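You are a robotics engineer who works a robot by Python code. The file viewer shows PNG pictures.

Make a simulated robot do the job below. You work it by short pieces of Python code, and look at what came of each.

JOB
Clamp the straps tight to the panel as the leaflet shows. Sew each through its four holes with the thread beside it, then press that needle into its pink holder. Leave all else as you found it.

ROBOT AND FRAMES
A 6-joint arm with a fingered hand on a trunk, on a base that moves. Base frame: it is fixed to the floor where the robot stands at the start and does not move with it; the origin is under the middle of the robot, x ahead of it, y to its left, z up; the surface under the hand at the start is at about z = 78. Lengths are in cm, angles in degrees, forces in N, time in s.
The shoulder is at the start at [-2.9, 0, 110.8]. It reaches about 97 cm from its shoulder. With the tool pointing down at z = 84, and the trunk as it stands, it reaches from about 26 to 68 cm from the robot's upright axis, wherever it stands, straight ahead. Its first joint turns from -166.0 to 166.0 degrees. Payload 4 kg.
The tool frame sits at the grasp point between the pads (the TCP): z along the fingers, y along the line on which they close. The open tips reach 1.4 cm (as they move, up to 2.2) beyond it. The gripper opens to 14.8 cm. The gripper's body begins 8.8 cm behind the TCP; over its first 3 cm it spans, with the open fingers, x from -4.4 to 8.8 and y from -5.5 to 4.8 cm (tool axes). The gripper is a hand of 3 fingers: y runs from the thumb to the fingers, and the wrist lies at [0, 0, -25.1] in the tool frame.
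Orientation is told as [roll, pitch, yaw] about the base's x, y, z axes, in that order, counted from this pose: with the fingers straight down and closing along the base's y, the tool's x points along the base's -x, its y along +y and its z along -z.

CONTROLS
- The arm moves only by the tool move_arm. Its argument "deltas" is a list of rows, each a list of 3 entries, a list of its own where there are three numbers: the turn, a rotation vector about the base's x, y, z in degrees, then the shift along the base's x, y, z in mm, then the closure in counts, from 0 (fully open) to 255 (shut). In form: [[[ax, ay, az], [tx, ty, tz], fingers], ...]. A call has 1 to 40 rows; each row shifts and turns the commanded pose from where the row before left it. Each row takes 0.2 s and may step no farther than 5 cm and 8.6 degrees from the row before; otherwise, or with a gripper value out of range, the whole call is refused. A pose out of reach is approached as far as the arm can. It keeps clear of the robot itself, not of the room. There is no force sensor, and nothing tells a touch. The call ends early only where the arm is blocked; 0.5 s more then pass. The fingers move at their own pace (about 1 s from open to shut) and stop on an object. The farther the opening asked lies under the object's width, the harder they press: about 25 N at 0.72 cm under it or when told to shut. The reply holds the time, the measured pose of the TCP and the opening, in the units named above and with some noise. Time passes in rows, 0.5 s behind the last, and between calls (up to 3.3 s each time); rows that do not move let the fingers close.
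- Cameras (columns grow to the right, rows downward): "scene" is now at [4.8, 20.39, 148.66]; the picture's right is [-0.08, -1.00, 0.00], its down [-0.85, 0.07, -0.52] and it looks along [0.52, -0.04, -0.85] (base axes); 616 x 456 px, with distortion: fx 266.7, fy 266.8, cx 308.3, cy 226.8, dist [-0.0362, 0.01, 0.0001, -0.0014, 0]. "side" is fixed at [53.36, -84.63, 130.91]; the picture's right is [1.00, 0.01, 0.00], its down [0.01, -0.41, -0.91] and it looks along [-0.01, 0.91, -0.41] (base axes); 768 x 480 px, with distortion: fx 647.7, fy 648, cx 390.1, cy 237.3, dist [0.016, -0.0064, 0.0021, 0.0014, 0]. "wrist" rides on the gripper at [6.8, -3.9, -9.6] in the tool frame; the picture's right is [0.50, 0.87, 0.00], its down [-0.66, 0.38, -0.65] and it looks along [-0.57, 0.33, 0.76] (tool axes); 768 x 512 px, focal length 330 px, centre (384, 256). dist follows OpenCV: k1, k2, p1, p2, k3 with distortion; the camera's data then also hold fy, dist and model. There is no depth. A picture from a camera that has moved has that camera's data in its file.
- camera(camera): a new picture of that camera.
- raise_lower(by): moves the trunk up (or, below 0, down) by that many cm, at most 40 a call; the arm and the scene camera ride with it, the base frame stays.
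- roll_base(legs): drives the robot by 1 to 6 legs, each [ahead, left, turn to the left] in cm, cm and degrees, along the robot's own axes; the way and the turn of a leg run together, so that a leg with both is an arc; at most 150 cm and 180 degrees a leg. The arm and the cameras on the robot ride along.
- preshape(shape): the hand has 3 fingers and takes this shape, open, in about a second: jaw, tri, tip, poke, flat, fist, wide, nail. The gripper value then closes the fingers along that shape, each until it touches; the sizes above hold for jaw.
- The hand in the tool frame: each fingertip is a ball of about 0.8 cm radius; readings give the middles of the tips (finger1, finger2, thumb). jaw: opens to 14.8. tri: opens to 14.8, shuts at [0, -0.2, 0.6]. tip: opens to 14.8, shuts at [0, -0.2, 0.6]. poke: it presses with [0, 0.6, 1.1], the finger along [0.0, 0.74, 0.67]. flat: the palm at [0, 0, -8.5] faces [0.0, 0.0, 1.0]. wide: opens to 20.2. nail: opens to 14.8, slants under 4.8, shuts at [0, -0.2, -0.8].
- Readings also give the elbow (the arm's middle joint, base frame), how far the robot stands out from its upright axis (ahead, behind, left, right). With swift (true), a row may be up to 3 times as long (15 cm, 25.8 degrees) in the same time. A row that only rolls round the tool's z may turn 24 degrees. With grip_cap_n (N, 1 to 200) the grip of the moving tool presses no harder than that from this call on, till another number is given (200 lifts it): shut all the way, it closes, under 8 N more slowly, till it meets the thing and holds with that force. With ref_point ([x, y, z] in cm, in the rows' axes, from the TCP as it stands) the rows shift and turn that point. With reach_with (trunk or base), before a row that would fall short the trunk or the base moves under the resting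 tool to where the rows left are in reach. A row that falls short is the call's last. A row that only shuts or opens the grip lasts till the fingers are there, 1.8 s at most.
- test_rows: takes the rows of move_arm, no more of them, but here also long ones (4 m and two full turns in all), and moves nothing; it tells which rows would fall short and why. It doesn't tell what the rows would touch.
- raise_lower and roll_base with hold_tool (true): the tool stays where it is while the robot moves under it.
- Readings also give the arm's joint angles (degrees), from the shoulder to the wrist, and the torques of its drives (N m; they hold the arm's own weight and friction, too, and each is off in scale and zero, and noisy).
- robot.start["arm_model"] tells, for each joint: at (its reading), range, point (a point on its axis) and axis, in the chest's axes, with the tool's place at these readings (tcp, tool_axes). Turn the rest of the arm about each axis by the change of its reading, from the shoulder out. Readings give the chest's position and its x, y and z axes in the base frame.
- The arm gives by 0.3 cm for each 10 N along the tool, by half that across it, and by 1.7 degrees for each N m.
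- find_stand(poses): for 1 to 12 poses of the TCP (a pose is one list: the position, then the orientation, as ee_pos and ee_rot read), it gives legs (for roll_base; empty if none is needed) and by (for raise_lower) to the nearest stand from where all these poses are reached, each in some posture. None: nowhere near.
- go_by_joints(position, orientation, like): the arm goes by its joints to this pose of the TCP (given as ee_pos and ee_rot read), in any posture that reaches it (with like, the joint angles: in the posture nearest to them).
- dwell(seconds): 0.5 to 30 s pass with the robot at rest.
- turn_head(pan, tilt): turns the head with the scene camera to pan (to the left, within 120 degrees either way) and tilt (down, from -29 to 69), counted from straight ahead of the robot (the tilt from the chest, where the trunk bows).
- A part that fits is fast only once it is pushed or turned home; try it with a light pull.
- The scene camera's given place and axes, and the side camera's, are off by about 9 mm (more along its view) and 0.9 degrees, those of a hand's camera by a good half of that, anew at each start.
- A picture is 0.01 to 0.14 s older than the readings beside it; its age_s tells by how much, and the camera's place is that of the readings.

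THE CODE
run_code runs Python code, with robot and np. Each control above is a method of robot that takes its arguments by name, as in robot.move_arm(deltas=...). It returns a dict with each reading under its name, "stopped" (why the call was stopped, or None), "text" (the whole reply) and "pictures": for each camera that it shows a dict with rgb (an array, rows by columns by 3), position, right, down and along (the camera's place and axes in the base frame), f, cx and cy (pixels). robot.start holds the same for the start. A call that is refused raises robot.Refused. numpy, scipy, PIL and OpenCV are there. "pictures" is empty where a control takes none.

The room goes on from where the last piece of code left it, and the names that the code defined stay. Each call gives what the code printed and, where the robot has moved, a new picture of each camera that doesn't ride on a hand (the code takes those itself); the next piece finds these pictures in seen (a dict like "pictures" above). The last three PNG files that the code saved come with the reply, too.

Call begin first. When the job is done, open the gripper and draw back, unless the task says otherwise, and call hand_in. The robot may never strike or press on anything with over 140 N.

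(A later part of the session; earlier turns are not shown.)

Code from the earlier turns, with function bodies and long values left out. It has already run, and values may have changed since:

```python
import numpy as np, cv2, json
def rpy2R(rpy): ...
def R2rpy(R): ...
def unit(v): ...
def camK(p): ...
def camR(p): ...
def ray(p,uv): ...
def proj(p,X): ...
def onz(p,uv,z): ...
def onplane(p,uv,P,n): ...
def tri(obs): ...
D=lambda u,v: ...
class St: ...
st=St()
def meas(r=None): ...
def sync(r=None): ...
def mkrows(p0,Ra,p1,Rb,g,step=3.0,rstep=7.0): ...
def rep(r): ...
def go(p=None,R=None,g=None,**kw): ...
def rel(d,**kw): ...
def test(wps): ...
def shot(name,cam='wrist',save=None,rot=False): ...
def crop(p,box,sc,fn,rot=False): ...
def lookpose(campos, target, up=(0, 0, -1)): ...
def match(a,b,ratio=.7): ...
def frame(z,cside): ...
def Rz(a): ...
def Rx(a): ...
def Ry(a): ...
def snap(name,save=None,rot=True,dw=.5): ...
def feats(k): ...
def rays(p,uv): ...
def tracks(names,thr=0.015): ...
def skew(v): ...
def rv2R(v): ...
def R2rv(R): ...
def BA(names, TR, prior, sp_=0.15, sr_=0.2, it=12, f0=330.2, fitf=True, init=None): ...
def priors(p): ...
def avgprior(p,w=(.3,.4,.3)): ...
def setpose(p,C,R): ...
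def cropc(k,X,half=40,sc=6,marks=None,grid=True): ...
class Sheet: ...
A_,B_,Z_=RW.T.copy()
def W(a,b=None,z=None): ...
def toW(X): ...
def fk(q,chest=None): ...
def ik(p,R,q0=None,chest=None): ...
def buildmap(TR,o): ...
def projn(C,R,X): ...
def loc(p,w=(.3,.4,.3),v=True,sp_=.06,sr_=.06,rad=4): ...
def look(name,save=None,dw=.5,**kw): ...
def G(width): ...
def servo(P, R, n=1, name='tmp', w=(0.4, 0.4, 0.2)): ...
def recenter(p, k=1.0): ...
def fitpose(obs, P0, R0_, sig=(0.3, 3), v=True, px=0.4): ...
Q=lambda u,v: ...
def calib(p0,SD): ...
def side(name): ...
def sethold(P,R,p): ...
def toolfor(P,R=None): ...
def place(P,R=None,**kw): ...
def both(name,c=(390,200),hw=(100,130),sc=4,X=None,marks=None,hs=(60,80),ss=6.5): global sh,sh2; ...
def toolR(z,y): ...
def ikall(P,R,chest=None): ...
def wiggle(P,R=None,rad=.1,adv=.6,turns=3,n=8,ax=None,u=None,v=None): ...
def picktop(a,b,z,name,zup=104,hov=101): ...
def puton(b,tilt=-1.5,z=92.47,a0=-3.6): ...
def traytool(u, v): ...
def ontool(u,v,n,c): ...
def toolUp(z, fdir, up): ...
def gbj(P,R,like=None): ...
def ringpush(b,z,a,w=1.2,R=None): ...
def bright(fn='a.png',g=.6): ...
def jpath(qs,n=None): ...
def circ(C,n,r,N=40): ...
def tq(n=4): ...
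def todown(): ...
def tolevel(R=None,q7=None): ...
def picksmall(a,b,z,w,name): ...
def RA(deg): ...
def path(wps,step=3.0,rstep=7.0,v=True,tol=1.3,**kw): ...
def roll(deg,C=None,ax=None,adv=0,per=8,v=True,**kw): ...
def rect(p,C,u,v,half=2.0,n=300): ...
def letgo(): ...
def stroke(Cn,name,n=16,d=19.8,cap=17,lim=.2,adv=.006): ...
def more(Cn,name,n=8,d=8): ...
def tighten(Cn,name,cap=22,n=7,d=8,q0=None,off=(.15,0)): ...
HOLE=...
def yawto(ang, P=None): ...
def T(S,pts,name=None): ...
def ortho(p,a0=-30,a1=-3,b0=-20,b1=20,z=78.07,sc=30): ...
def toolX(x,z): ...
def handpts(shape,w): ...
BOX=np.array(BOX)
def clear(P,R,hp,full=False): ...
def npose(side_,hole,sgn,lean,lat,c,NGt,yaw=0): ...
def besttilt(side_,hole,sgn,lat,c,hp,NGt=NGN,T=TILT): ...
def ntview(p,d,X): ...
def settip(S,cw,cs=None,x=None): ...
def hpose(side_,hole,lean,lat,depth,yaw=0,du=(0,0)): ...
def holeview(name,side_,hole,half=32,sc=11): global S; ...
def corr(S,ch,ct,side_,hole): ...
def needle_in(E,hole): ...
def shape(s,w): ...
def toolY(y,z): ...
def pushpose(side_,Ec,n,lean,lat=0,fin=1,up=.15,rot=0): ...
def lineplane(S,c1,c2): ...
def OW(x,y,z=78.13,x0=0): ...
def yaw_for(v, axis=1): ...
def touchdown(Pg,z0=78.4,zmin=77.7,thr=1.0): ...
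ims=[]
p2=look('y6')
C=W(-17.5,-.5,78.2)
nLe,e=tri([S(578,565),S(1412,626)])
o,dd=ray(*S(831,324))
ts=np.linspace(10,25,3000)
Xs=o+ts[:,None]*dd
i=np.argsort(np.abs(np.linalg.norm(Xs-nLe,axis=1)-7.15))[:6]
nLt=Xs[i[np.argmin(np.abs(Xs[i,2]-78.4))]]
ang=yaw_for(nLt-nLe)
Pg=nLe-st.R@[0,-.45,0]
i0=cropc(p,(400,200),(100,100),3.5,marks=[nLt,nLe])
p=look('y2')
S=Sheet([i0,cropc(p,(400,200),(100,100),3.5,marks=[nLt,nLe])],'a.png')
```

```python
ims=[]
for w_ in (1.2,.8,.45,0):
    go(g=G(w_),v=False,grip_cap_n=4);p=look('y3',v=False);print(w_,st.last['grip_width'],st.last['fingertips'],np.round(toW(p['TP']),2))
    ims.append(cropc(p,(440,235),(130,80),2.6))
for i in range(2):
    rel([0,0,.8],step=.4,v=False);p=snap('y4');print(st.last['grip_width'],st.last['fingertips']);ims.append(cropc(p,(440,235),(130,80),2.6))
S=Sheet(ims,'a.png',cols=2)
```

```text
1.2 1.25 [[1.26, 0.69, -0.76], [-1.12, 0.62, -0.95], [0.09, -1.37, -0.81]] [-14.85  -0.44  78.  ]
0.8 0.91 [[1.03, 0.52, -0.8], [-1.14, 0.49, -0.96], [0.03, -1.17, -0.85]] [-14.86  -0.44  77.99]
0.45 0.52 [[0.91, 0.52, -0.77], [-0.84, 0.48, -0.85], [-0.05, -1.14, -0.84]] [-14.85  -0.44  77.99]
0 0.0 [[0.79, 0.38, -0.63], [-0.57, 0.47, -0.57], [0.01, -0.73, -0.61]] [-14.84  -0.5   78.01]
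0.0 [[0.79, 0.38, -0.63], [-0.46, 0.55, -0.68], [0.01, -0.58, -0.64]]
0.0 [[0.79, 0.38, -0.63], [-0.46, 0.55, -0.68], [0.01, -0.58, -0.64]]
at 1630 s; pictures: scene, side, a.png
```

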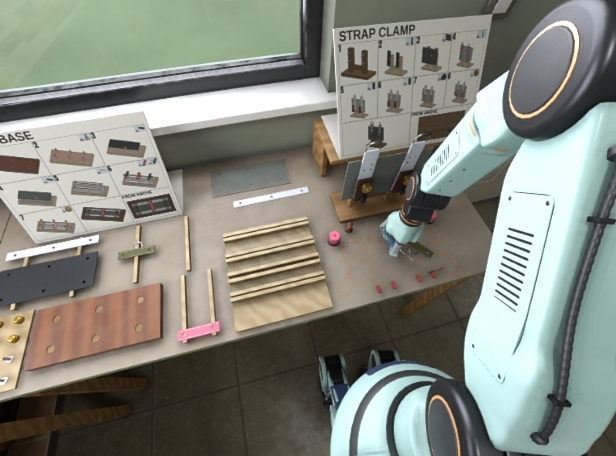

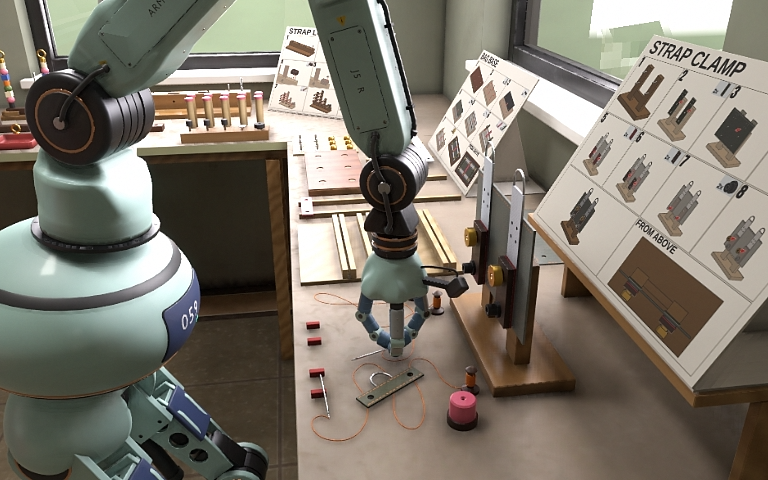

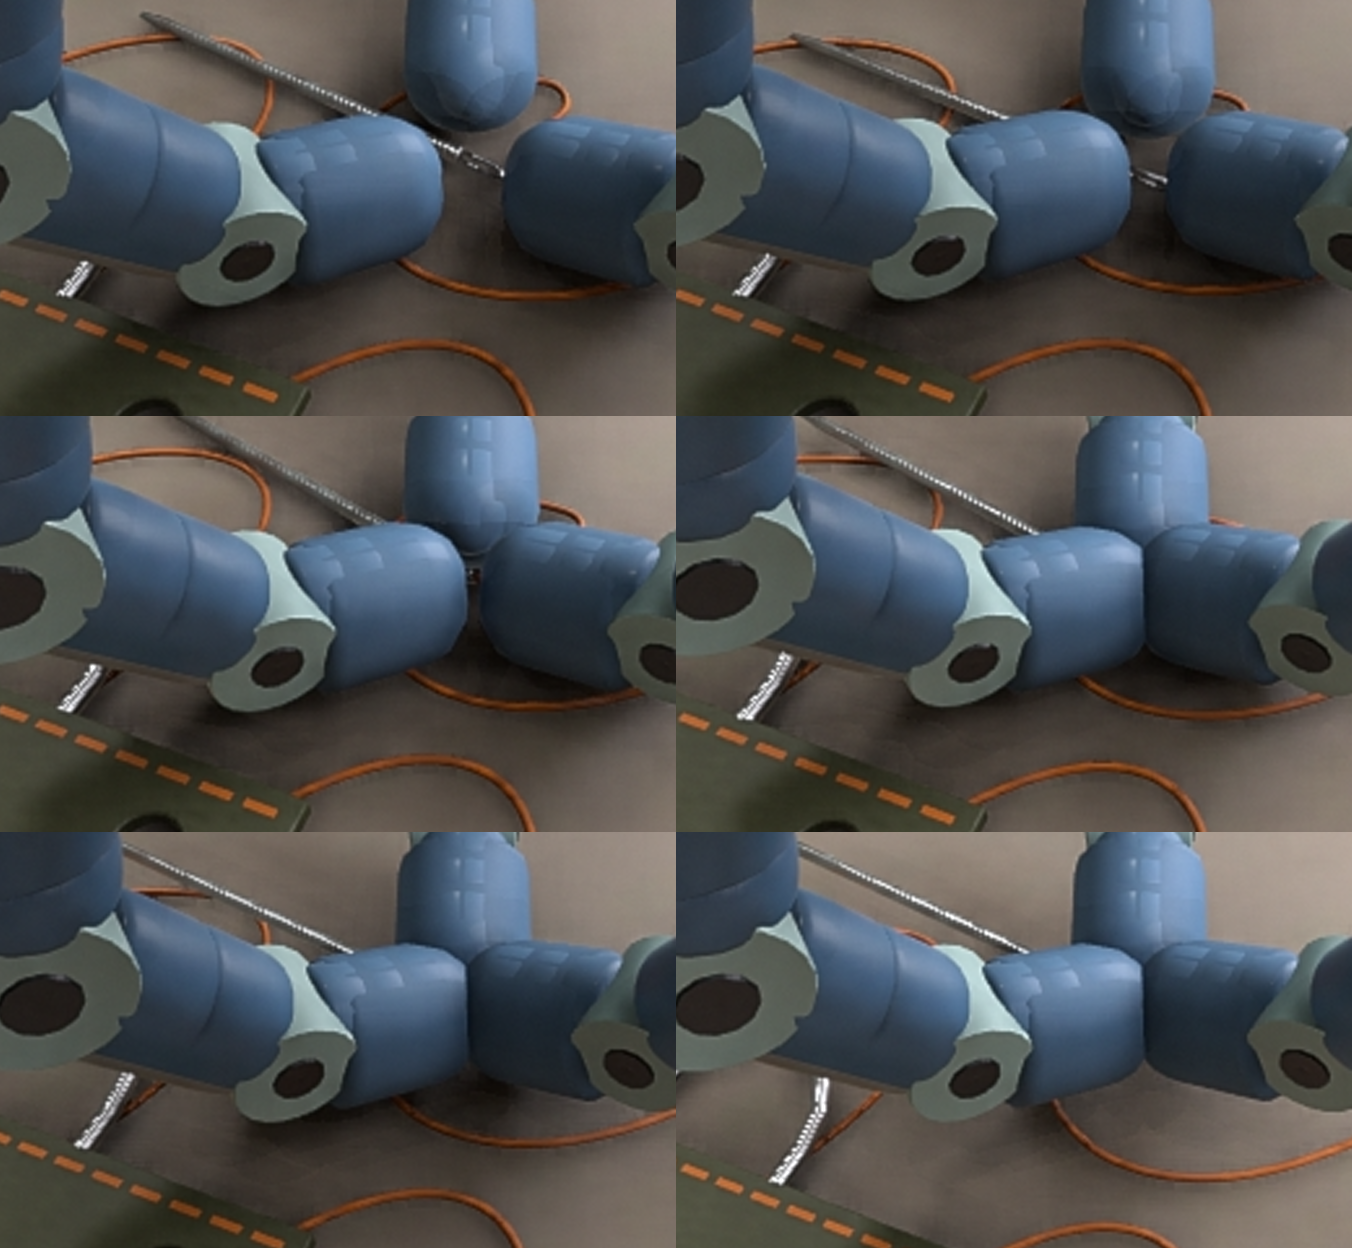

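```python
rel([0,0,3],step=.5,v=False);p=look('y7');ims=[cropc(p,(470,240),(140,100),2.6)]
go(W(-18,4,86),step=.8,v=False);yawto(-90);p=look('y8');ims.append(cropc(p,(470,240),(140,100),2.6))
yawto(0);go(W(-18,6,92),step=.8,v=False);p=look('y9');ims.append(cropc(p,(470,240),(140,100),2.6))
robot.dwell(seconds=8);p=look('y10');ims.append(cropc(p,(470,240),(140,100),2.6));d=side('y10s');print(st.last['fingertips'],st.last['grip_width'])
ims.append(cropc(d,st.p+A_*3,(56,40),6.5))
S=Sheet(ims,'a.png',cols=2)
```

```text
loc n 0 corr [0. 0. 0. 0. 0. 0.] tool W [-14.77  -0.45  82.56] vs cmd [-0.02 -0.05  0.11] [-0.04 -0.02  0.07]
loc n 0 corr [0. 0. 0. 0. 0. 0.] tool W [-18.04   3.89  86.05] vs cmd [-0.04 -0.11  0.05] [-0.09 -0.32 -0.24]
loc n 10 corr [ 0.02  0.   -0.01  0.01 -0.04  0.02] tool W [-18.03   5.89  92.01] vs cmd [-0.03 -0.11  0.01] [ 0.02 -0.12 -0.03]
loc n 13 corr [ 0.01 -0.   -0.01  0.01 -0.04  0.02] tool W [-18.03   5.88  92.01] vs cmd [-0.03 -0.12  0.01] [ 0.02 -0.12 -0.04]
[[0.59, 0.38, -0.61], [-0.55, 0.31, -0.67], [0.01, -0.58, -0.64]] 0.0
at 1656 s; pictures: scene, side, a.png
```

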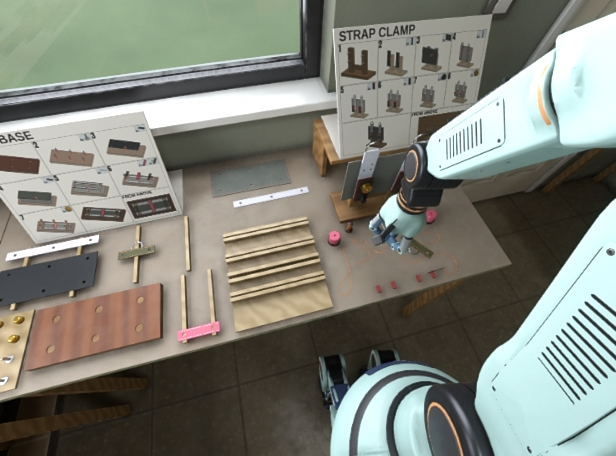

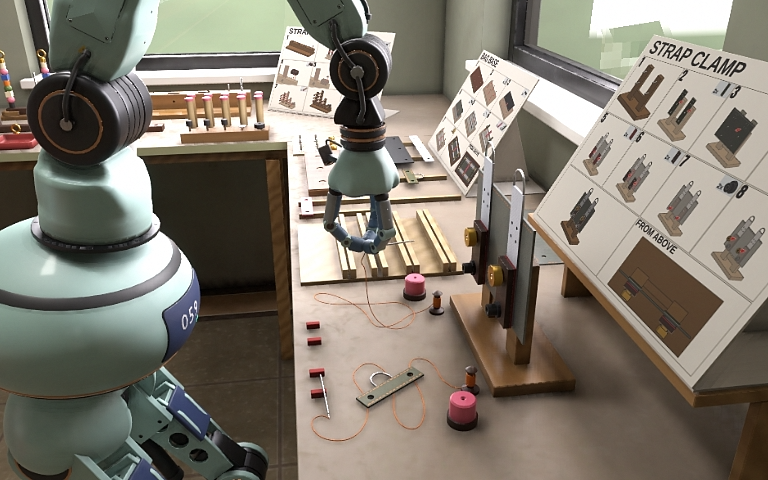

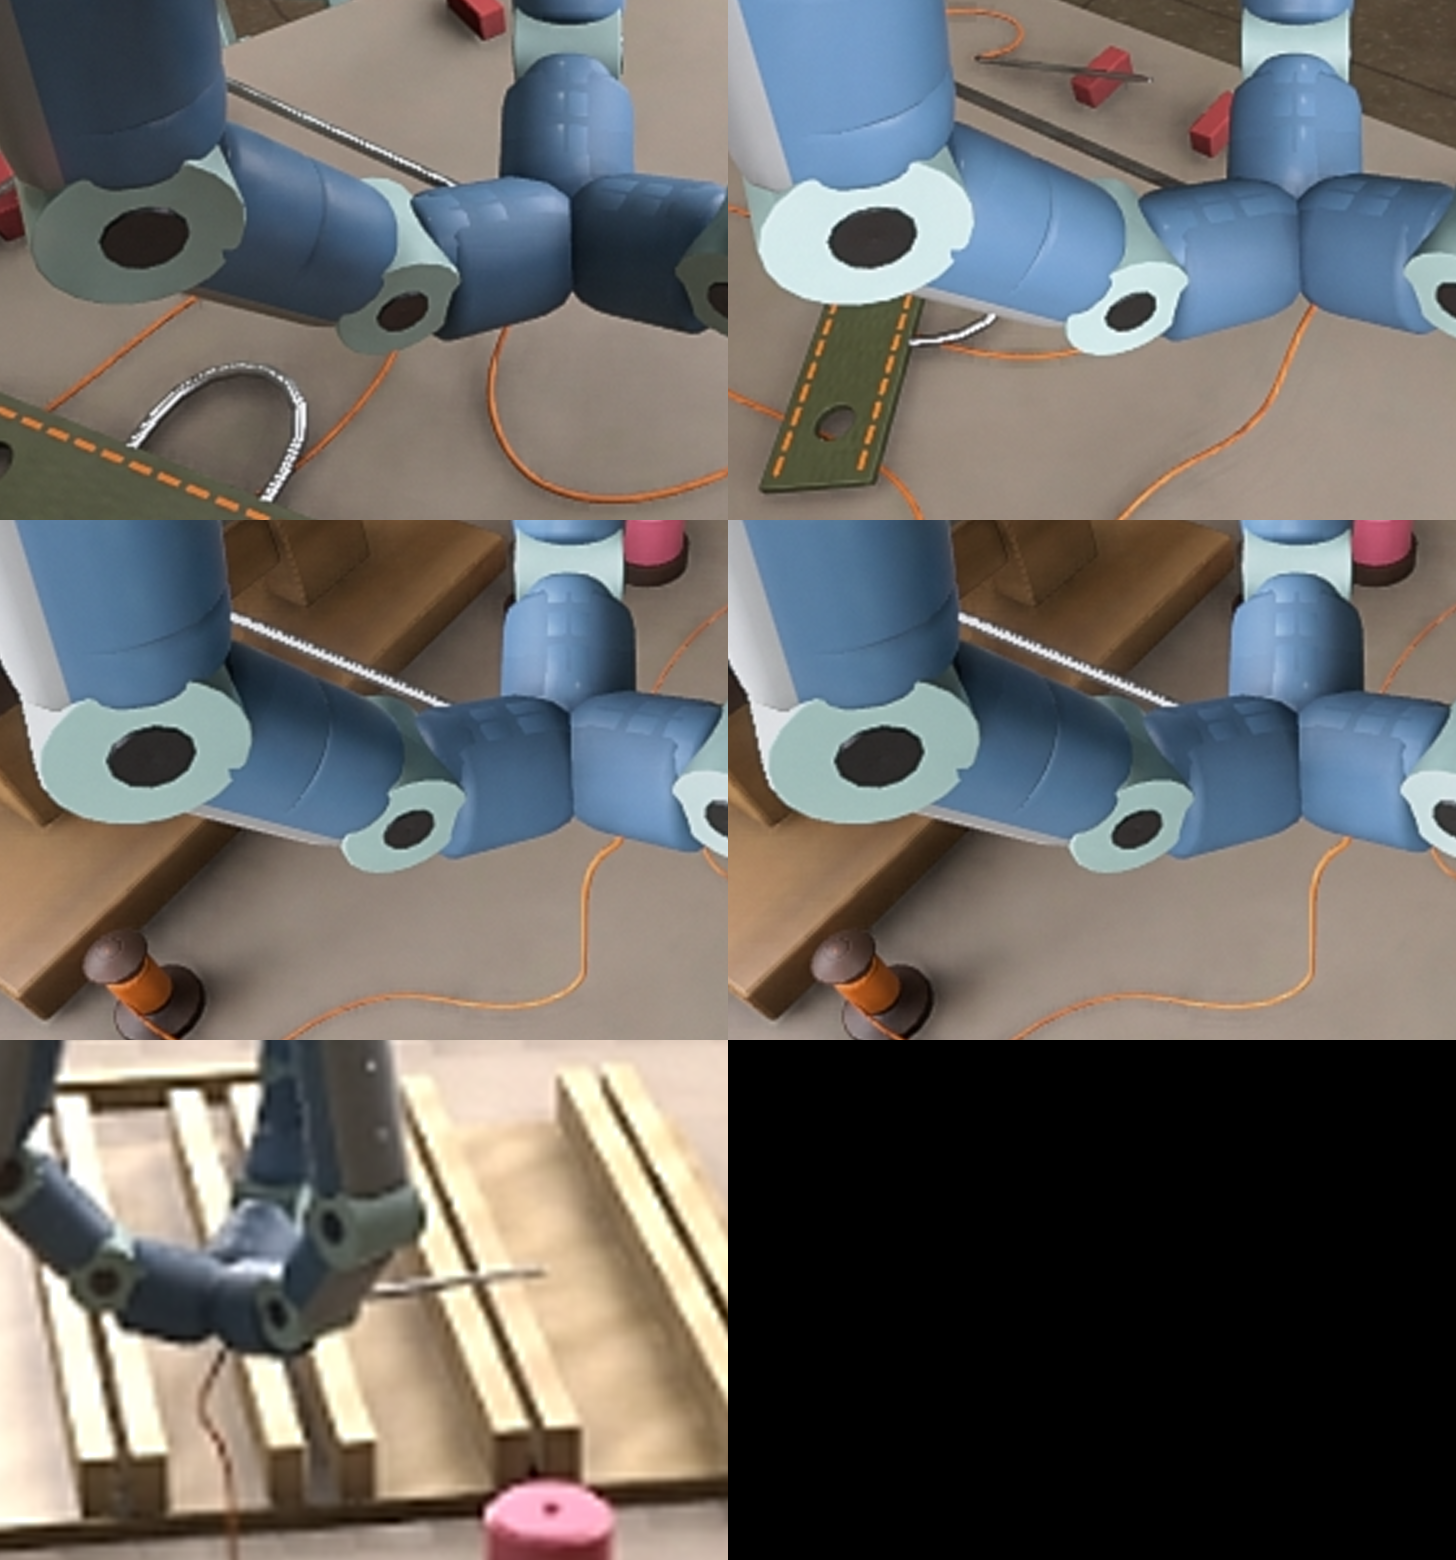

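```python
def settip2(S,c1,c2,cs,cs2=None):
    p,_=S(*c1);o,nn=lineplane(S,c1,c2);T=onplane(*S(*cs),o,nn);t=p['TR'].T@(T-p['TP']);st.nt=t
    if cs2 is not None:
        X=p['TR'].T@(onplane(*S(*cs2),o,nn)-p['TP']);dd=unit(t-X);print('dir',np.round(dd,3),'eye end',np.round(t-dd*7.15,2))
    print('tip',np.round(t,2))
settip2(S,(962,616),(1170,703),(544,1273),(375,1294))
```

```text
dir [ 0.06  1.   -0.04] eye end [-0.07 -0.12  0.09]
tip [ 0.32  7.02 -0.2 ]
at 1656 s; pictures: none, as the robot has not moved
```

```python
st.ng=np.array([0,-.1,-.1]);hpY=handpts('nail',0);hpY[:63,2]+=.12
h=HOLE['L']['lo']
for dep,l in ((0,0),(3,0),(3.6,2),(4.0,4),(4.3,6),(4.5,8)):print(dep,l,round(clear(*hpose(-1,h,l,0,dep),hpY),2))
P,R=hpose(-1,h,0,0,-3);go(P,R,step=1,v=False);p=look('j0');recenter(p,.8)
P,R=hpose(-1,h,0,0,-.5);go(P,R,step=.5,v=False)
def holeview2(name,side_,hole,cw=(500,235),hw=(110,80),sc=4):
    global S
    p=look(name);d=side(name+'s');af=-.82 if side_<0 else .1;H=W(af,*hole);T=p['TP']+p['TR']@st.nt
    print('tip W',np.round(toW(T),2),'hole',np.round(toW(H),2),st.last['grip_width'],st.last['fingertips'])
    mk=[W(af,*x) for k in HOLE for x in HOLE[k].values()]+[p['TP']+p['TR']@(st.nt*t+st.ng*(1-t)) for t in (1,.8,.6,.4)]
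    S=Sheet([cropc(p,cw,hw,sc,marks=mk),cropc(d,H+side_*A_*1.2,(hw[0]/4,hw[1]/4),sc*4,marks=mk)],'a.png');return p
p=holeview2('j1',-1,h)
```

```text
0 0 1.98
3 0 -0.85
3.6 2 -0.95
4.0 4 -0.94
4.3 6 -0.93
4.5 8 -0.9
loc n 10 corr [-0.02 -0.    0.01  0.06  0.   -0.05] tool W [-10.87   7.03  97.44] vs cmd [-0.03 -0.02  0.12] [ 0.08  0.14 -0.02]
loc n 7 corr [ 0.02  0.   -0.02  0.06 -0.04 -0.01] tool W [-8.47  6.97 97.24] vs cmd [-0.13 -0.07 -0.07] [ 0.07  0.1  -0.  ]
tip W [-1.45  6.98 97.33] hole [-0.82  7.05 97.42] 0.0 [[0.66, 0.25, -0.62], [-0.55, 0.31, -0.67], [0.01, -0.58, -0.64]]
at 1664 s; pictures: scene, side, a.png
```

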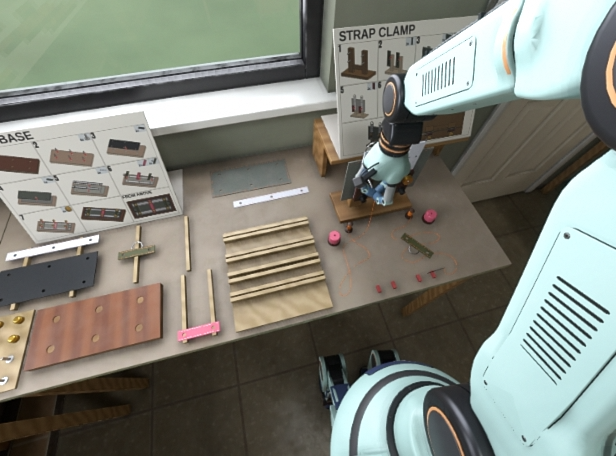

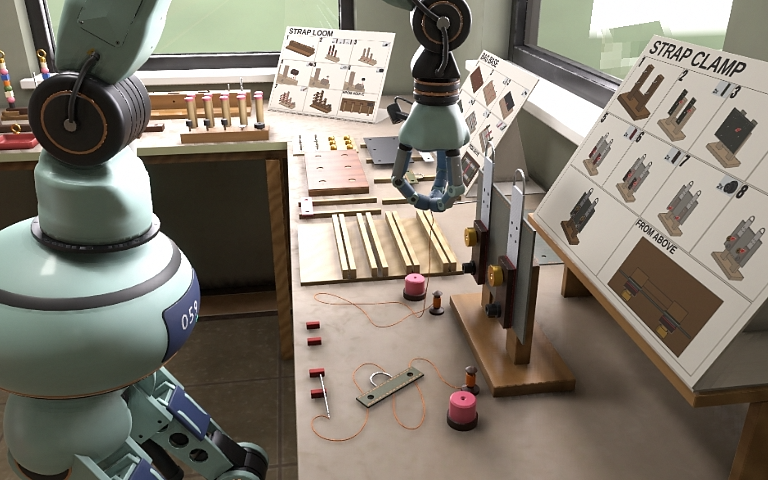

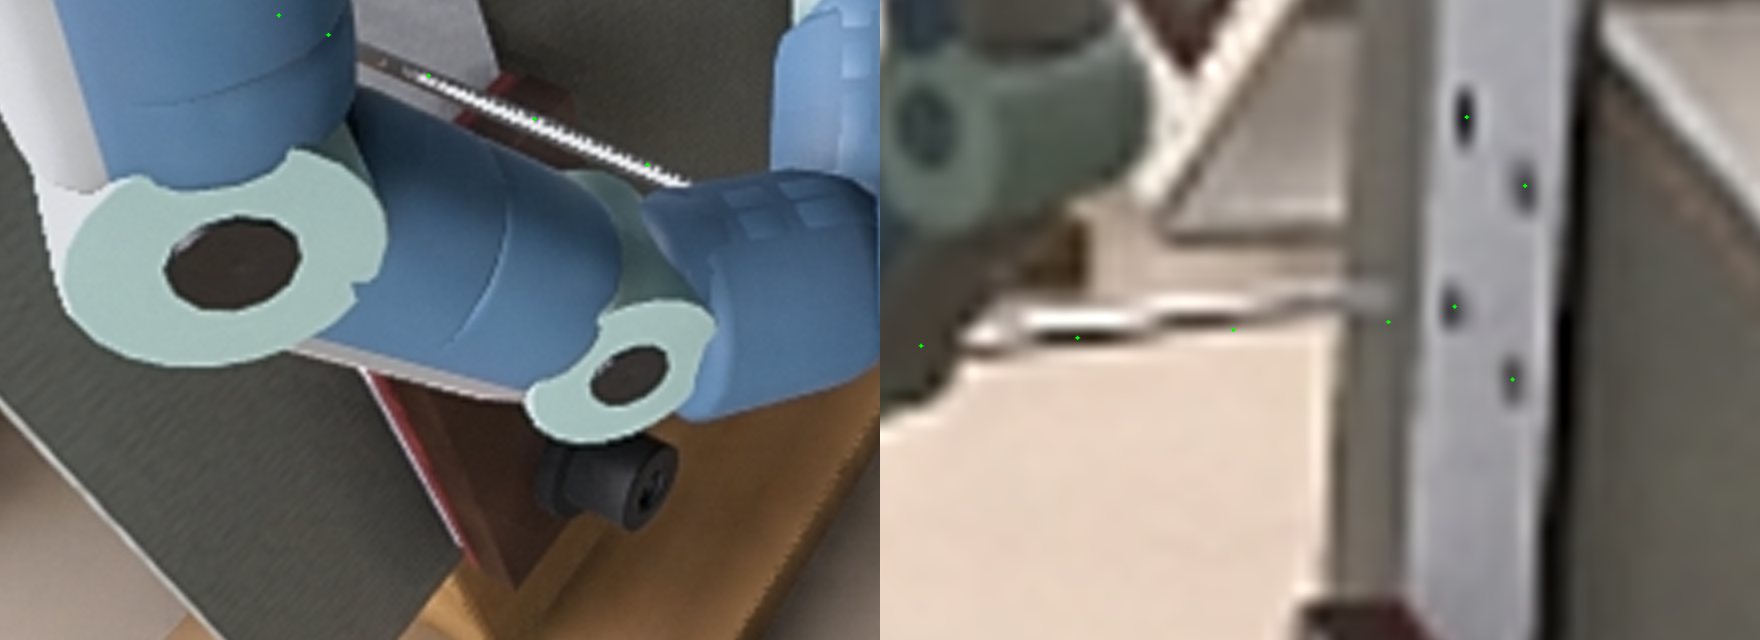

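```python
import inspect
print(BOX)
h=HOLE['L']['lo']
for dep in [0,2,3,4]:
    P,R=hpose(-1,h,0,0,dep)
    print(dep,toW(P),clear(P,R,hpY,full=True))
print(toW(st.p),st.R,st.nt,st.ng)
```

```text
[[ -0.52  -0.2  -11.5   11.5   84.   101.  ]
 [ -3.75   6.   -11.9   11.9   78.    79.55]
 [  6.3   30.   -27.    14.    92.5   94.  ]
 [-30.    40.   -60.   100.    70.    78.  ]
 [ -0.83  -0.5   -7.87  -4.07  85.   104.  ]
 [ -0.85  -0.45  -7.67  -4.27 104.   106.9 ]
 [ -0.2    0.1   -8.27  -3.67  85.   100.4 ]
 [ -1.9   -0.8   -8.    -4.    85.65  94.35]
 [ -3.4   -1.9   -7.4   -4.6   91.1   93.9 ]
 [ -3.5   -1.9   -7.3   -4.7   86.2   88.8 ]
 [  0.1    2.3   -8.    -4.    79.    94.45]
 [-10.8   -7.3  -17.2  -13.6   78.    81.6 ]
 [ -7.6   -5.2  -11.2   -8.8   78.    81.6 ]
 [ -0.83  -0.5    4.25   8.05  85.   104.  ]
 [ -0.85  -0.45   4.45   7.85 104.   106.9 ]
 [ -0.2    0.1    3.85   8.45  85.   100.4 ]
 [ -1.9   -0.8    4.     8.    85.65  94.35]
 [ -3.4   -1.9    4.6    7.4   91.1   93.9 ]
 [ -3.5   -1.9    4.7    7.3   86.2   88.8 ]
 [  0.1    2.3    4.     8.    79.    94.45]
 [-10.8   -7.3   13.6   17.2   78.    81.6 ]
 [ -7.6   -5.2    8.8   11.2   78.    81.6 ]]
0 [-7.85  7.05 97.32] (np.float64(1.9764625052827094), array([  0. ,   3.6, -10. ,   1.3]), array([ -0.85,  -0.45,   4.45,   7.85, 104.  , 106.9 ]), np.float64(14.019662178385413))
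2 [-5.85  7.05 97.32] (np.float64(0.008188723824930078), array([  0. ,   3.6, -10. ,   1.3]), array([ -0.85,  -0.45,   4.45,   7.85, 104.  , 106.9 ]), np.float64(12.281350625804212))
3 [-4.85  7.05 97.32] (np.float64(-0.8534204086029609), array([  0. ,   3.6, -10. ,   1.3]), array([ -0.85,  -0.45,   4.45,   7.85, 104.  , 106.9 ]), np.float64(11.412194849513611))
4 [-3.85  7.05 97.32] (np.float64(-0.9259853874479547), array([ -1.8 ,   3.12, -10.  ,   1.3 ]), array([ -0.85,  -0.45,   4.45,   7.85, 104.  , 106.9 ]), np.float64(10.54303907322301))
[-8.35  7.05 97.32] [[-0.12  0.99 -0.01]
 [ 0.99  0.12 -0.  ]
 [-0.   -0.01 -1.  ]] [ 0.32  7.02 -0.2 ] [ 0.  -0.1 -0.1]
at 1664 s; pictures: none, as the robot has not moved
```

```python
def maxdepth(side_,hole,lean,lat,yaw=0,m=0.15):
    lo,hi=0,6
    if clear(*hpose(side_,hole,lean,lat,0,yaw),hpY)<m: return -1
    for d in np.arange(0,6,.1):
        if clear(*hpose(side_,hole,lean,lat,d,yaw),hpY)<m: return d-.1
    return 6
for name,sd_ in [('lo',-1),('ui',1),('li',-1),('uo',1),('lo',1),('ui',-1),('li',1),('uo',-1)]:
    print(name,sd_)
    for lean in ([0,5,10,15] if sd_<0 else [-15,-10,-5,0,5]):
        print(' lean',lean,[ (lat,round(maxdepth(sd_,HOLE['L'][name],lean,lat),1)) for lat in (-60,-45,-30,-15,0,15,30,45,60,75)])
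```

```text
lo -1
 lean 0 [(-60, np.float64(2.0)), (-45, np.float64(2.9)), (-30, np.float64(2.5)), (-15, np.float64(1.8)), (0, np.float64(1.8)), (15, np.float64(2.4)), (30, np.float64(3.5)), (45, np.float64(3.5)), (60, np.float64(3.5)), (75, np.float64(3.4))]
 lean 5 [(-60, np.float64(3.1)), (-45, np.float64(3.4)), (-30, np.float64(3.3)), (-15, np.float64(2.6)), (0, np.float64(2.6)), (15, np.float64(3.2)), (30, np.float64(3.8)), (45, np.float64(3.8)), (60, np.float64(3.8)), (75, np.float64(3.7))]
 lean 10 [(-60, np.float64(3.7)), (-45, np.float64(3.7)), (-30, np.float64(4.1)), (-15, np.float64(3.5)), (0, np.float64(3.5)), (15, np.float64(4.1)), (30, np.float64(4.1)), (45, np.float64(4.1)), (60, np.float64(4.1)), (75, np.float64(4.1))]
 lean 15 [(-60, np.float64(4.0)), (-45, np.float64(4.0)), (-30, np.float64(4.5)), (-15, np.float64(4.3)), (0, np.float64(4.3)), (15, np.float64(4.6)), (30, np.float64(4.4)), (45, np.float64(4.4)), (60, np.float64(4.4)), (75, np.float64(4.2))]
ui 1
 lean -15 [(-60, -1), (-45, -1), (-30, np.float64(2.4)), (-15, np.float64(2.6)), (0, np.float64(3.9)), (15, np.float64(2.7)), (30, np.float64(2.2)), (45, np.float64(2.2)), (60, np.float64(2.5)), (75, np.float64(2.6))]
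 lean -10 [(-60, -1), (-45, np.float64(0.6)), (-30, np.float64(2.7)), (-15, np.float64(3.2)), (0, np.float64(4.1)), (15, np.float64(3.2)), (30, np.float64(2.8)), (45, np.float64(2.8)), (60, np.float64(2.9)), (75, -1)]
 lean -5 [(-60, -1), (-45, np.float64(1.7)), (-30, np.float64(3.1)), (-15, np.float64(3.5)), (0, np.float64(4.2)), (15, np.float64(3.8)), (30, np.float64(3.4)), (45, np.float64(3.3)), (60, -1), (75, -1)]
 lean 0 [(-60, -1), (-45, -1), (-30, -1), (-15, -1), (0, np.float64(4.4)), (15, -1), (30, -1), (45, -1), (60, -1), (75, -1)]
 lean 5 [(-60, -1), (-45, -1), (-30, -1), (-15, -1), (0, -1), (15, -1), (30, -1), (45, -1), (60, -1), (75, -1)]
li -1
 lean 0 [(-60, np.float64(1.7)), (-45, np.float64(2.2)), (-30, np.float64(3.1)), (-15, np.float64(2.2)), (0, np.float64(1.8)), (15, np.float64(1.8)), (30, np.float64(2.5)), (45, np.float64(3.4)), (60, np.float64(3.4)), (75, np.float64(3.0))]
 lean 5 [(-60, np.float64(2.8)), (-45, np.float64(3.2)), (-30, np.float64(3.4)), (-15, np.float64(3.1)), (0, np.float64(2.6)), (15, np.float64(2.6)), (30, np.float64(3.3)), (45, np.float64(3.7)), (60, np.float64(3.7)), (75, np.float64(3.1))]
 lean 10 [(-60, np.float64(3.7)), (-45, np.float64(3.7)), (-30, np.float64(3.7)), (-15, np.float64(3.8)), (0, np.float64(3.5)), (15, np.float64(3.5)), (30, np.float64(4.0)), (45, np.float64(4.0)), (60, np.float64(4.0)), (75, np.float64(2.3))]
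 lean 15 [(-60, np.float64(4.0)), (-45, np.float64(4.0)), (-30, np.float64(4.0)), (-15, np.float64(4.1)), (0, np.float64(4.3)), (15, np.float64(4.3)), (30, np.float64(4.4)), (45, np.float64(4.4)), (60, np.float64(4.4)), (75, np.float64(2.0))]
uo 1
 lean -15 [(-60, -1), (-45, np.float64(0.7)), (-30, np.float64(2.4)), (-15, np.float64(3.1)), (0, np.float64(2.6)), (15, np.float64(2.2)), (30, np.float64(2.2)), (45, np.float64(2.5)), (60, np.float64(2.8)), (75, np.float64(3.1))]
 lean -10 [(-60, -1), (-45, np.float64(1.8)), (-30, np.float64(2.7)), (-15, np.float64(3.2)), (0, np.float64(3.2)), (15, np.float64(2.8)), (30, np.float64(2.8)), (45, np.float64(2.9)), (60, np.float64(3.1)), (75, -1)]
 lean -5 [(-60, -1), (-45, np.float64(2.9)), (-30, np.float64(3.1)), (-15, np.float64(3.4)), (0, np.float64(3.9)), (15, np.float64(3.4)), (30, np.float64(3.3)), (45, np.float64(3.3)), (60, -1), (75, -1)]
 lean 0 [(-60, -1), (-45, -1), (-30, -1), (-15, -1), (0, np.float64(4.3)), (15, -1), (30, -1), (45, -1), (60, -1), (75, -1)]
 lean 5 [(-60, -1), (-45, -1), (-30, -1), (-15, -1), (0, -1), (15, -1), (30, -1), (45, -1), (60, -1), (75, -1)]
lo 1
 lean -15 [(-60, -1), (-45, -1), (-30, np.float64(0.7)), (-15, -1), (0, np.float64(0.0)), (15, np.float64(0.5)), (30, np.float64(2.1)), (45, np.float64(2.5)), (60, np.float64(2.8)), (75, -1)]
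 lean -10 [(-60, -1), (-45, -1), (-30, np.float64(1.4)), (-15, np.float64(0.6)), (0, np.float64(0.8)), (15, np.float64(1.2)), (30, np.float64(2.8)), (45, np.float64(2.9)), (60, -1), (75, -1)]
 lean -5 [(-60, -1), (-45, -1), (-30, -1), (-15, -1), (0, -1), (15, -1), (30, -1), (45, -1), (60, -1), (75, -1)]
 lean 0 [(-60, -1), (-45, -1), (-30, -1), (-15, -1), (0, -1), (15, -1), (30, -1), (45, -1), (60, -1), (75, -1)]
 lean 5 [(-60, -1), (-45, -1), (-30, -1), (-15, -1), (0, -1), (15, -1), (30, -1), (45, -1), (60, -1), (75, -1)]
ui -1
 lean 0 [(-60, np.float64(1.7)), (-45, np.float64(2.3)), (-30, np.float64(3.1)), (-15, np.float64(3.2)), (0, np.float64(4.0)), (15, np.float64(3.7)), (30, np.float64(3.4)), (45, np.float64(3.4)), (60, np.float64(3.4)), (75, np.float64(3.4))]
 lean 5 [(-60, np.float64(2.8)), (-45, np.float64(3.3)), (-30, np.float64(3.4)), (-15, np.float64(3.5)), (0, np.float64(4.2)), (15, np.float64(4.0)), (30, np.float64(3.7)), (45, np.float64(3.7)), (60, np.float64(3.7)), (75, np.float64(3.7))]
 lean 10 [(-60, np.float64(3.7)), (-45, np.float64(3.7)), (-30, np.float64(3.7)), (-15, np.float64(3.8)), (0, np.float64(4.4)), (15, np.float64(4.2)), (30, np.float64(4.0)), (45, np.float64(4.0)), (60, np.float64(4.0)), (75, np.float64(4.0))]
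 lean 15 [(-60, np.float64(4.0)), (-45, np.float64(4.0)), (-30, np.float64(4.0)), (-15, np.float64(4.2)), (0, np.float64(4.6)), (15, np.float64(4.6)), (30, np.float64(4.4)), (45, np.float64(4.4)), (60, np.float64(4.4)), (75, np.float64(4.4))]
li 1
 lean -15 [(-60, -1), (-45, -1), (-30, np.float64(0.9)), (-15, np.float64(0.7)), (0, np.float64(0.0)), (15, -1), (30, np.float64(0.7)), (45, np.float64(2.2)), (60, np.float64(2.5)), (75, -1)]
 lean -10 [(-60, -1), (-45, np.float64(0.6)), (-30, np.float64(2.1)), (-15, np.float64(1.4)), (0, np.float64(0.8)), (15, np.float64(0.6)), (30, np.float64(1.4)), (45, np.float64(2.8)), (60, -1), (75, -1)]
 lean -5 [(-60, -1), (-45, -1), (-30, -1), (-15, -1), (0, np.float64(1.6)), (15, -1), (30, -1), (45, -1), (60, -1), (75, -1)]
 lean 0 [(-60, -1), (-45, -1), (-30, -1), (-15, -1), (0, -1), (15, -1), (30, -1), (45, -1), (60, -1), (75, -1)]
 lean 5 [(-60, -1), (-45, -1), (-30, -1), (-15, -1), (0, -1), (15, -1), (30, -1), (45, -1), (60, -1), (75, -1)]
uo -1
 lean 0 [(-60, np.float64(2.1)), (-45, np.float64(3.1)), (-30, np.float64(3.3)), (-15, np.float64(3.9)), (0, np.float64(4.4)), (15, np.float64(3.6)), (30, np.float64(3.5)), (45, np.float64(3.5)), (60, np.float64(3.5)), (75, np.float64(3.5))]
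 lean 5 [(-60, np.float64(3.2)), (-45, np.float64(3.4)), (-30, np.float64(3.7)), (-15, np.float64(4.3)), (0, np.float64(4.5)), (15, np.float64(4.0)), (30, np.float64(3.8)), (45, np.float64(3.8)), (60, np.float64(3.8)), (75, np.float64(3.8))]
 lean 10 [(-60, np.float64(3.7)), (-45, np.float64(3.7)), (-30, np.float64(4.1)), (-15, np.float64(4.6)), (0, np.float64(4.7)), (15, np.float64(4.3)), (30, np.float64(4.1)), (45, np.float64(4.1)), (60, np.float64(4.1)), (75, np.float64(4.1))]
 lean 15 [(-60, np.float64(4.0)), (-45, np.float64(4.0)), (-30, np.float64(4.5)), (-15, np.float64(4.9)), (0, np.float64(4.8)), (15, np.float64(4.6)), (30, np.float64(4.4)), (45, np.float64(4.4)), (60, np.float64(4.4)), (75, np.float64(4.4))]
at 1664 s; pictures: none, as the robot has not moved
```

```python
def feas(side_,hole,lat,dep,hp=hpY,m=.1,yaw=0):
    L=[l for l in range(-25,26,1) if clear(*hpose(side_,hole,l,lat,dep,yaw),hp)>m]
    return (L[0],L[-1]) if L else None
for name in ['lo','li']:
    for lat in (-45,-30,0,20,30,45,60):
        print(name,'lat',lat,[(round(7.12-d,1),feas(1,HOLE['L'][name],lat,d)) for d in (4.8,4.5,4.2,3.8,3.2,2.4,1.6,.8,0,-.5)])
for name in ['ui','uo']:
    for lat in (-30,-15,0,15,30):
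        print(name,'lat',lat,[(round(7.12-d,1),feas(1,HOLE['L'][name],lat,d)) for d in (4.8,4.5,4.2,3.8,3.2,2.4,1.6,.8,0,-.5)])
```

```text
lo lat -45 [(2.3, None), (2.6, None), (2.9, None), (3.3, (5, 8)), (3.9, (-1, 5)), (4.7, (-4, 2)), (5.5, (-7, -1)), (6.3, (-10, -6)), (7.1, (-13, -10)), (7.6, (-15, -13))]
lo lat -30 [(2.3, None), (2.6, (16, 19)), (2.9, (11, 17)), (3.3, (5, 15)), (3.9, (1, 13)), (4.7, (-4, 7)), (5.5, (-9, 1)), (6.3, (-15, -3)), (7.1, (-22, -7)), (7.6, (-25, -10))]
lo lat 0 [(2.3, (22, 25)), (2.6, (16, 25)), (2.9, (11, 25)), (3.3, (8, 22)), (3.9, (5, 16)), (4.7, (0, 9)), (5.5, (-5, 3)), (6.3, (-10, -1)), (7.1, (-16, -5)), (7.6, (-20, -7))]
lo lat 20 [(2.3, (22, 25)), (2.6, (14, 25)), (2.9, (7, 25)), (3.3, (3, 22)), (3.9, (0, 16)), (4.7, (-6, 9)), (5.5, (-11, 3)), (6.3, (-23, -2)), (7.1, (-25, -6)), (7.6, (-25, -8))]
lo lat 30 [(2.3, (22, 25)), (2.6, (12, 25)), (2.9, (7, 25)), (3.3, (0, 22)), (3.9, (-7, 15)), (4.7, (-13, 8)), (5.5, (-19, 2)), (6.3, (-24, -3)), (7.1, (-25, -7)), (7.6, (-25, -9))]
lo lat 45 [(2.3, (20, 25)), (2.6, (11, 25)), (2.9, (7, 25)), (3.3, (0, 22)), (3.9, (-8, 14)), (4.7, (-16, 6)), (5.5, (-25, 0)), (6.3, (-25, -5)), (7.1, (-25, -9)), (7.6, (-25, -12))]
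lo lat 60 [(2.3, (20, 25)), (2.6, (11, 24)), (2.9, (7, 23)), (3.3, (0, 21)), (3.9, (-9, 13)), (4.7, (-22, 4)), (5.5, (-25, -3)), (6.3, (-25, -9)), (7.1, (-25, -13)), (7.6, (-25, -16))]
li lat -45 [(2.3, None), (2.6, None), (2.9, None), (3.3, (5, 8)), (3.9, (2, 5)), (4.7, (-1, 2)), (5.5, (-5, -1)), (6.3, (-9, -6)), (7.1, (-12, -10)), (7.6, (-14, -13))]
li lat -30 [(2.3, None), (2.6, (16, 19)), (2.9, (11, 17)), (3.3, (5, 15)), (3.9, (-4, 13)), (4.7, (-9, 7)), (5.5, (-12, 1)), (6.3, (-15, -3)), (7.1, (-18, -7)), (7.6, (-21, -10))]
li lat 0 [(2.3, (21, 25)), (2.6, (16, 25)), (2.9, (11, 25)), (3.3, (8, 22)), (3.9, (5, 16)), (4.7, (0, 9)), (5.5, (-5, 3)), (6.3, (-10, -1)), (7.1, (-16, -5)), (7.6, (-20, -7))]
li lat 20 [(2.3, (16, 25)), (2.6, (11, 25)), (2.9, (9, 25)), (3.3, (7, 22)), (3.9, (3, 16)), (4.7, (-2, 9)), (5.5, (-7, 3)), (6.3, (-12, -2)), (7.1, (-17, -6)), (7.6, (-21, -8))]
li lat 30 [(2.3, (18, 25)), (2.6, (10, 25)), (2.9, (7, 25)), (3.3, (4, 22)), (3.9, (1, 15)), (4.7, (-4, 8)), (5.5, (-9, 2)), (6.3, (-15, -3)), (7.1, (-25, -7)), (7.6, (-25, -9))]
li lat 45 [(2.3, (20, 25)), (2.6, (11, 25)), (2.9, (7, 25)), (3.3, (0, 22)), (3.9, (-7, 14)), (4.7, (-14, 6)), (5.5, (-20, 0)), (6.3, (-25, -5)), (7.1, (-25, -9)), (7.6, (-25, -12))]
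li lat 60 [(2.3, (20, 22)), (2.6, (11, 18)), (2.9, (7, 16)), (3.3, (0, 13)), (3.9, (-8, 12)), (4.7, (-17, 4)), (5.5, (-25, -3)), (6.3, (-25, -9)), (7.1, (-25, -13)), (7.6, (-25, -16))]
ui lat -30 [(2.3, (21, 25)), (2.6, (16, 23)), (2.9, (11, 22)), (3.3, (5, 20)), (3.9, (-4, 17)), (4.7, (-15, 13)), (5.5, (-24, 8)), (6.3, (-25, 3)), (7.1, (-25, -2)), (7.6, (-25, -5))]
ui lat -15 [(2.3, (17, 25)), (2.6, (13, 25)), (2.9, (8, 25)), (3.3, (0, 25)), (3.9, (-10, 23)), (4.7, (-17, 16)), (5.5, (-24, 10)), (6.3, (-25, 4)), (7.1, (-25, -1)), (7.6, (-25, -3))]
ui lat 0 [(2.3, (12, 25)), (2.6, (2, 25)), (2.9, (-8, 25)), (3.3, (-25, 25)), (3.9, (-25, 25)), (4.7, (-25, 17)), (5.5, (-25, 10)), (6.3, (-25, 5)), (7.1, (-25, 0)), (7.6, (-25, -3))]
ui lat 15 [(2.3, (12, 25)), (2.6, (7, 25)), (2.9, (1, 25)), (3.3, (-6, 25)), (3.9, (-25, 25)), (4.7, (-19, 17)), (5.5, (-25, 10)), (6.3, (-25, 4)), (7.1, (-25, 0)), (7.6, (-25, -3))]
ui lat 30 [(2.3, (14, 25)), (2.6, (10, 25)), (2.9, (5, 25)), (3.3, (-1, 25)), (3.9, (-7, 25)), (4.7, (-14, 17)), (5.5, (-21, 9)), (6.3, (-25, 4)), (7.1, (-25, -1)), (7.6, (-25, -4))]
uo lat -30 [(2.3, (21, 25)), (2.6, (16, 23)), (2.9, (11, 22)), (3.3, (5, 20)), (3.9, (-4, 17)), (4.7, (-15, 13)), (5.5, (-25, 8)), (6.3, (-25, 3)), (7.1, (-25, -2)), (7.6, (-25, -5))]
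uo lat -15 [(2.3, (21, 25)), (2.6, (13, 25)), (2.9, (8, 25)), (3.3, (0, 25)), (3.9, (-15, 23)), (4.7, (-25, 16)), (5.5, (-25, 9)), (6.3, (-25, 4)), (7.1, (-25, -1)), (7.6, (-25, -3))]
uo lat 0 [(2.3, (20, 25)), (2.6, (6, 25)), (2.9, (-3, 25)), (3.3, (-20, 25)), (3.9, (-25, 25)), (4.7, (-17, 17)), (5.5, (-25, 10)), (6.3, (-25, 4)), (7.1, (-25, 0)), (7.6, (-25, -3))]
uo lat 15 [(2.3, (16, 25)), (2.6, (10, 25)), (2.9, (6, 25)), (3.3, (0, 25)), (3.9, (-7, 25)), (4.7, (-14, 17)), (5.5, (-20, 10)), (6.3, (-25, 4)), (7.1, (-25, 0)), (7.6, (-25, -3))]
uo lat 30 [(2.3, (17, 25)), (2.6, (12, 25)), (2.9, (7, 25)), (3.3, (1, 25)), (3.9, (-7, 25)), (4.7, (-14, 17)), (5.5, (-21, 9)), (6.3, (-25, 3)), (7.1, (-25, -1)), (7.6, (-25, -4))]
at 1664 s; pictures: none, as the robot has not moved
```

```python
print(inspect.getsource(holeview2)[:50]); 
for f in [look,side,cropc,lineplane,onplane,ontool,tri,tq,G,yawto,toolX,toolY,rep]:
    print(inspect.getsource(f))
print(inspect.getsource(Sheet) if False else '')
h=HOLE['L']['lo']
P,R=hpose(-1,h,6,25,-1.0);print(clear(P,R,hpY))
go(P,R,step=1,rstep=3)
p=holeview2('h1',-1,h)
```

```text
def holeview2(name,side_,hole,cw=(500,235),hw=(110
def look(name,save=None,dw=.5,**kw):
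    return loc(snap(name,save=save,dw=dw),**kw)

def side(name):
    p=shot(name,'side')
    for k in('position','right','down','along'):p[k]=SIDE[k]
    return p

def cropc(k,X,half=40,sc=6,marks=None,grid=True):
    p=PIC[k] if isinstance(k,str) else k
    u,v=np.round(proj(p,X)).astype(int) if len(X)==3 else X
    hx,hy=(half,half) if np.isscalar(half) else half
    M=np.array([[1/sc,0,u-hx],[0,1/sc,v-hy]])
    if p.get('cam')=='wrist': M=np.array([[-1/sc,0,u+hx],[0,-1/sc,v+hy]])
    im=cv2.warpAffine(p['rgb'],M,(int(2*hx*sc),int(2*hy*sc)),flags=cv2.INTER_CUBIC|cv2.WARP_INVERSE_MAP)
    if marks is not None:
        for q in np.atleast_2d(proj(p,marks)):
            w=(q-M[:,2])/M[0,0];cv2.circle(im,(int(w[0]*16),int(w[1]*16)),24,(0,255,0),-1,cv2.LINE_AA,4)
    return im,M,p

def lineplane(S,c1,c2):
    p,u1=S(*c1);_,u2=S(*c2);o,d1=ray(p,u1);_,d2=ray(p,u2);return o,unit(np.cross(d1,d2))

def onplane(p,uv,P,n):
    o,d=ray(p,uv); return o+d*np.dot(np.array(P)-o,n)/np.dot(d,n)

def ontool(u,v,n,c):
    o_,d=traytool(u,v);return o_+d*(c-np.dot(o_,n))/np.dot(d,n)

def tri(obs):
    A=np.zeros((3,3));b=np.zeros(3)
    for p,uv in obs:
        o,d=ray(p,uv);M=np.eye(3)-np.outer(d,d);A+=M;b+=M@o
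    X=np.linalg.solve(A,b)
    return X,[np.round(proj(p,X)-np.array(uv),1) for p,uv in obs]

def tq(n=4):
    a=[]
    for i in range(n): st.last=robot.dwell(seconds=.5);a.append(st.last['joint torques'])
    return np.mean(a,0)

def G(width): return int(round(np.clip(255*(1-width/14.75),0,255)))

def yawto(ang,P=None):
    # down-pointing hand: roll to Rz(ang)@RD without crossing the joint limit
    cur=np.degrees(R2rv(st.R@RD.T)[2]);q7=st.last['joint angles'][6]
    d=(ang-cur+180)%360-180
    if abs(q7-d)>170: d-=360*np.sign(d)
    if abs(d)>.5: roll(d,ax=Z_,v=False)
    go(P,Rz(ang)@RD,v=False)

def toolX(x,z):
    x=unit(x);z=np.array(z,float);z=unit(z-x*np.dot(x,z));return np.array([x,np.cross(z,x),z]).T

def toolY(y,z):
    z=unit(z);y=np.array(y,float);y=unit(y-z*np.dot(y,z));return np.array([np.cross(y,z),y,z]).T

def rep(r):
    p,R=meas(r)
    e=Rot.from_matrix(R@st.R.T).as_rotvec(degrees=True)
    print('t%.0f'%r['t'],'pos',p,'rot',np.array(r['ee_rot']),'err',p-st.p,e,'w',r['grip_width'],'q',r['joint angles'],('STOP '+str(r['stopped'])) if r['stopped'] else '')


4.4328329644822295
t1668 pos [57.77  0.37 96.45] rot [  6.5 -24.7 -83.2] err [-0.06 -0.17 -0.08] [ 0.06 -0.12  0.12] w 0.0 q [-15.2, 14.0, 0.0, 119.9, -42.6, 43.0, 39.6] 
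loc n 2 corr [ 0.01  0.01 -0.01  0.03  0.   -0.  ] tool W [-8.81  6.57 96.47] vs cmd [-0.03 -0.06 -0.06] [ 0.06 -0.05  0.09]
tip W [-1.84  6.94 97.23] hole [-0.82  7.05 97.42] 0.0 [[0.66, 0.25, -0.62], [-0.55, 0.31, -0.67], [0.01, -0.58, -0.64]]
at 1670 s; pictures: scene, side, a.png
```

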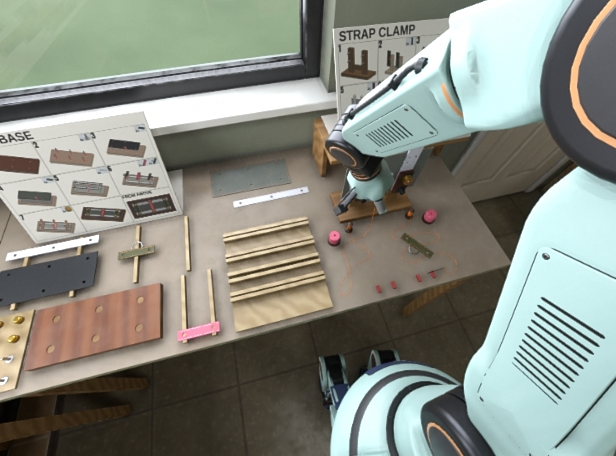

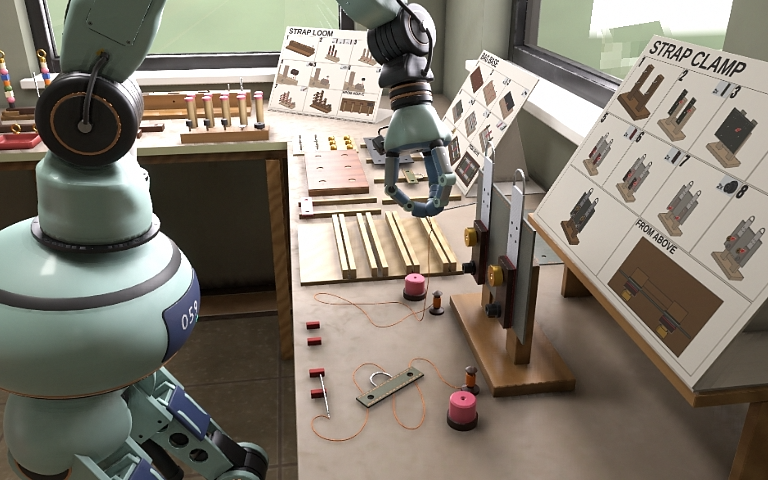

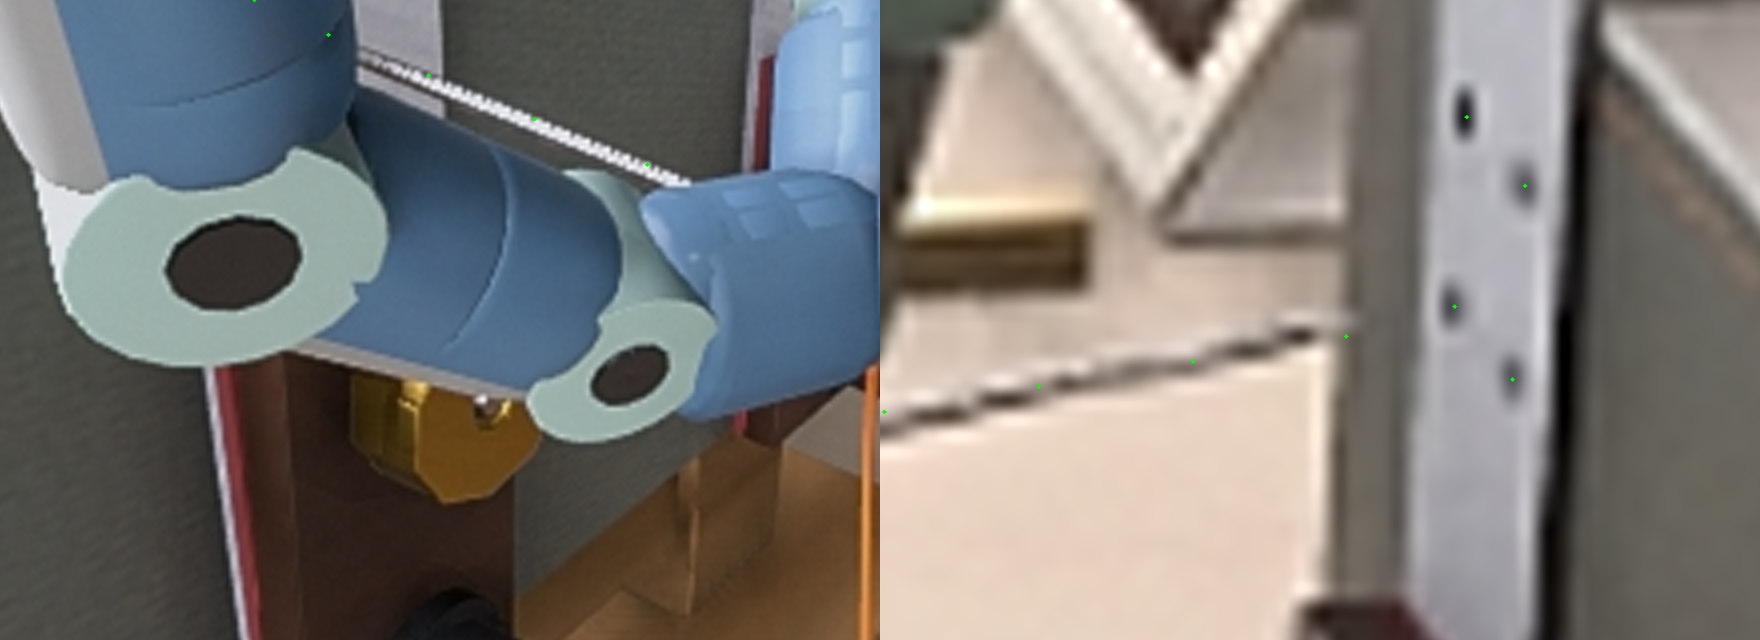

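```python
settip2(S,(380,63),(680,182),(1346,321),(900,427))
P,R=hpose(-1,h,6,25,-0.25);print(clear(P,R,hpY))
go(P,R,step=1,rstep=3)
p=holeview2('h1',-1,h)
```

```text
dir [ 0.11  0.99 -0.08] eye end [-0.24  0.    0.26]
tip [ 0.53  7.09 -0.34]
3.884337973529698
t1672 pos [58.43  0.57 96.53] rot [  5.9 -24.5 -85. ] err [-0.04 -0.1  -0.06] [ 0.12  0.12 -0.01] w 0.0 q [-15.0, 15.3, 0.0, 117.5, -40.7, 44.8, 39.2] 
loc n 5 corr [ 0.01 -0.03 -0.05  0.03  0.01 -0.01] tool W [-8.21  6.57 96.49] vs cmd [-0.08 -0.08 -0.1 ] [0.08 0.12 0.03]
tip W [-1.14  6.94 97.24] hole [-0.82  7.05 97.42] 0.0 [[0.66, 0.25, -0.62], [-0.55, 0.31, -0.67], [0.01, -0.58, -0.64]]
at 1674 s; pictures: scene, side, a.png
```

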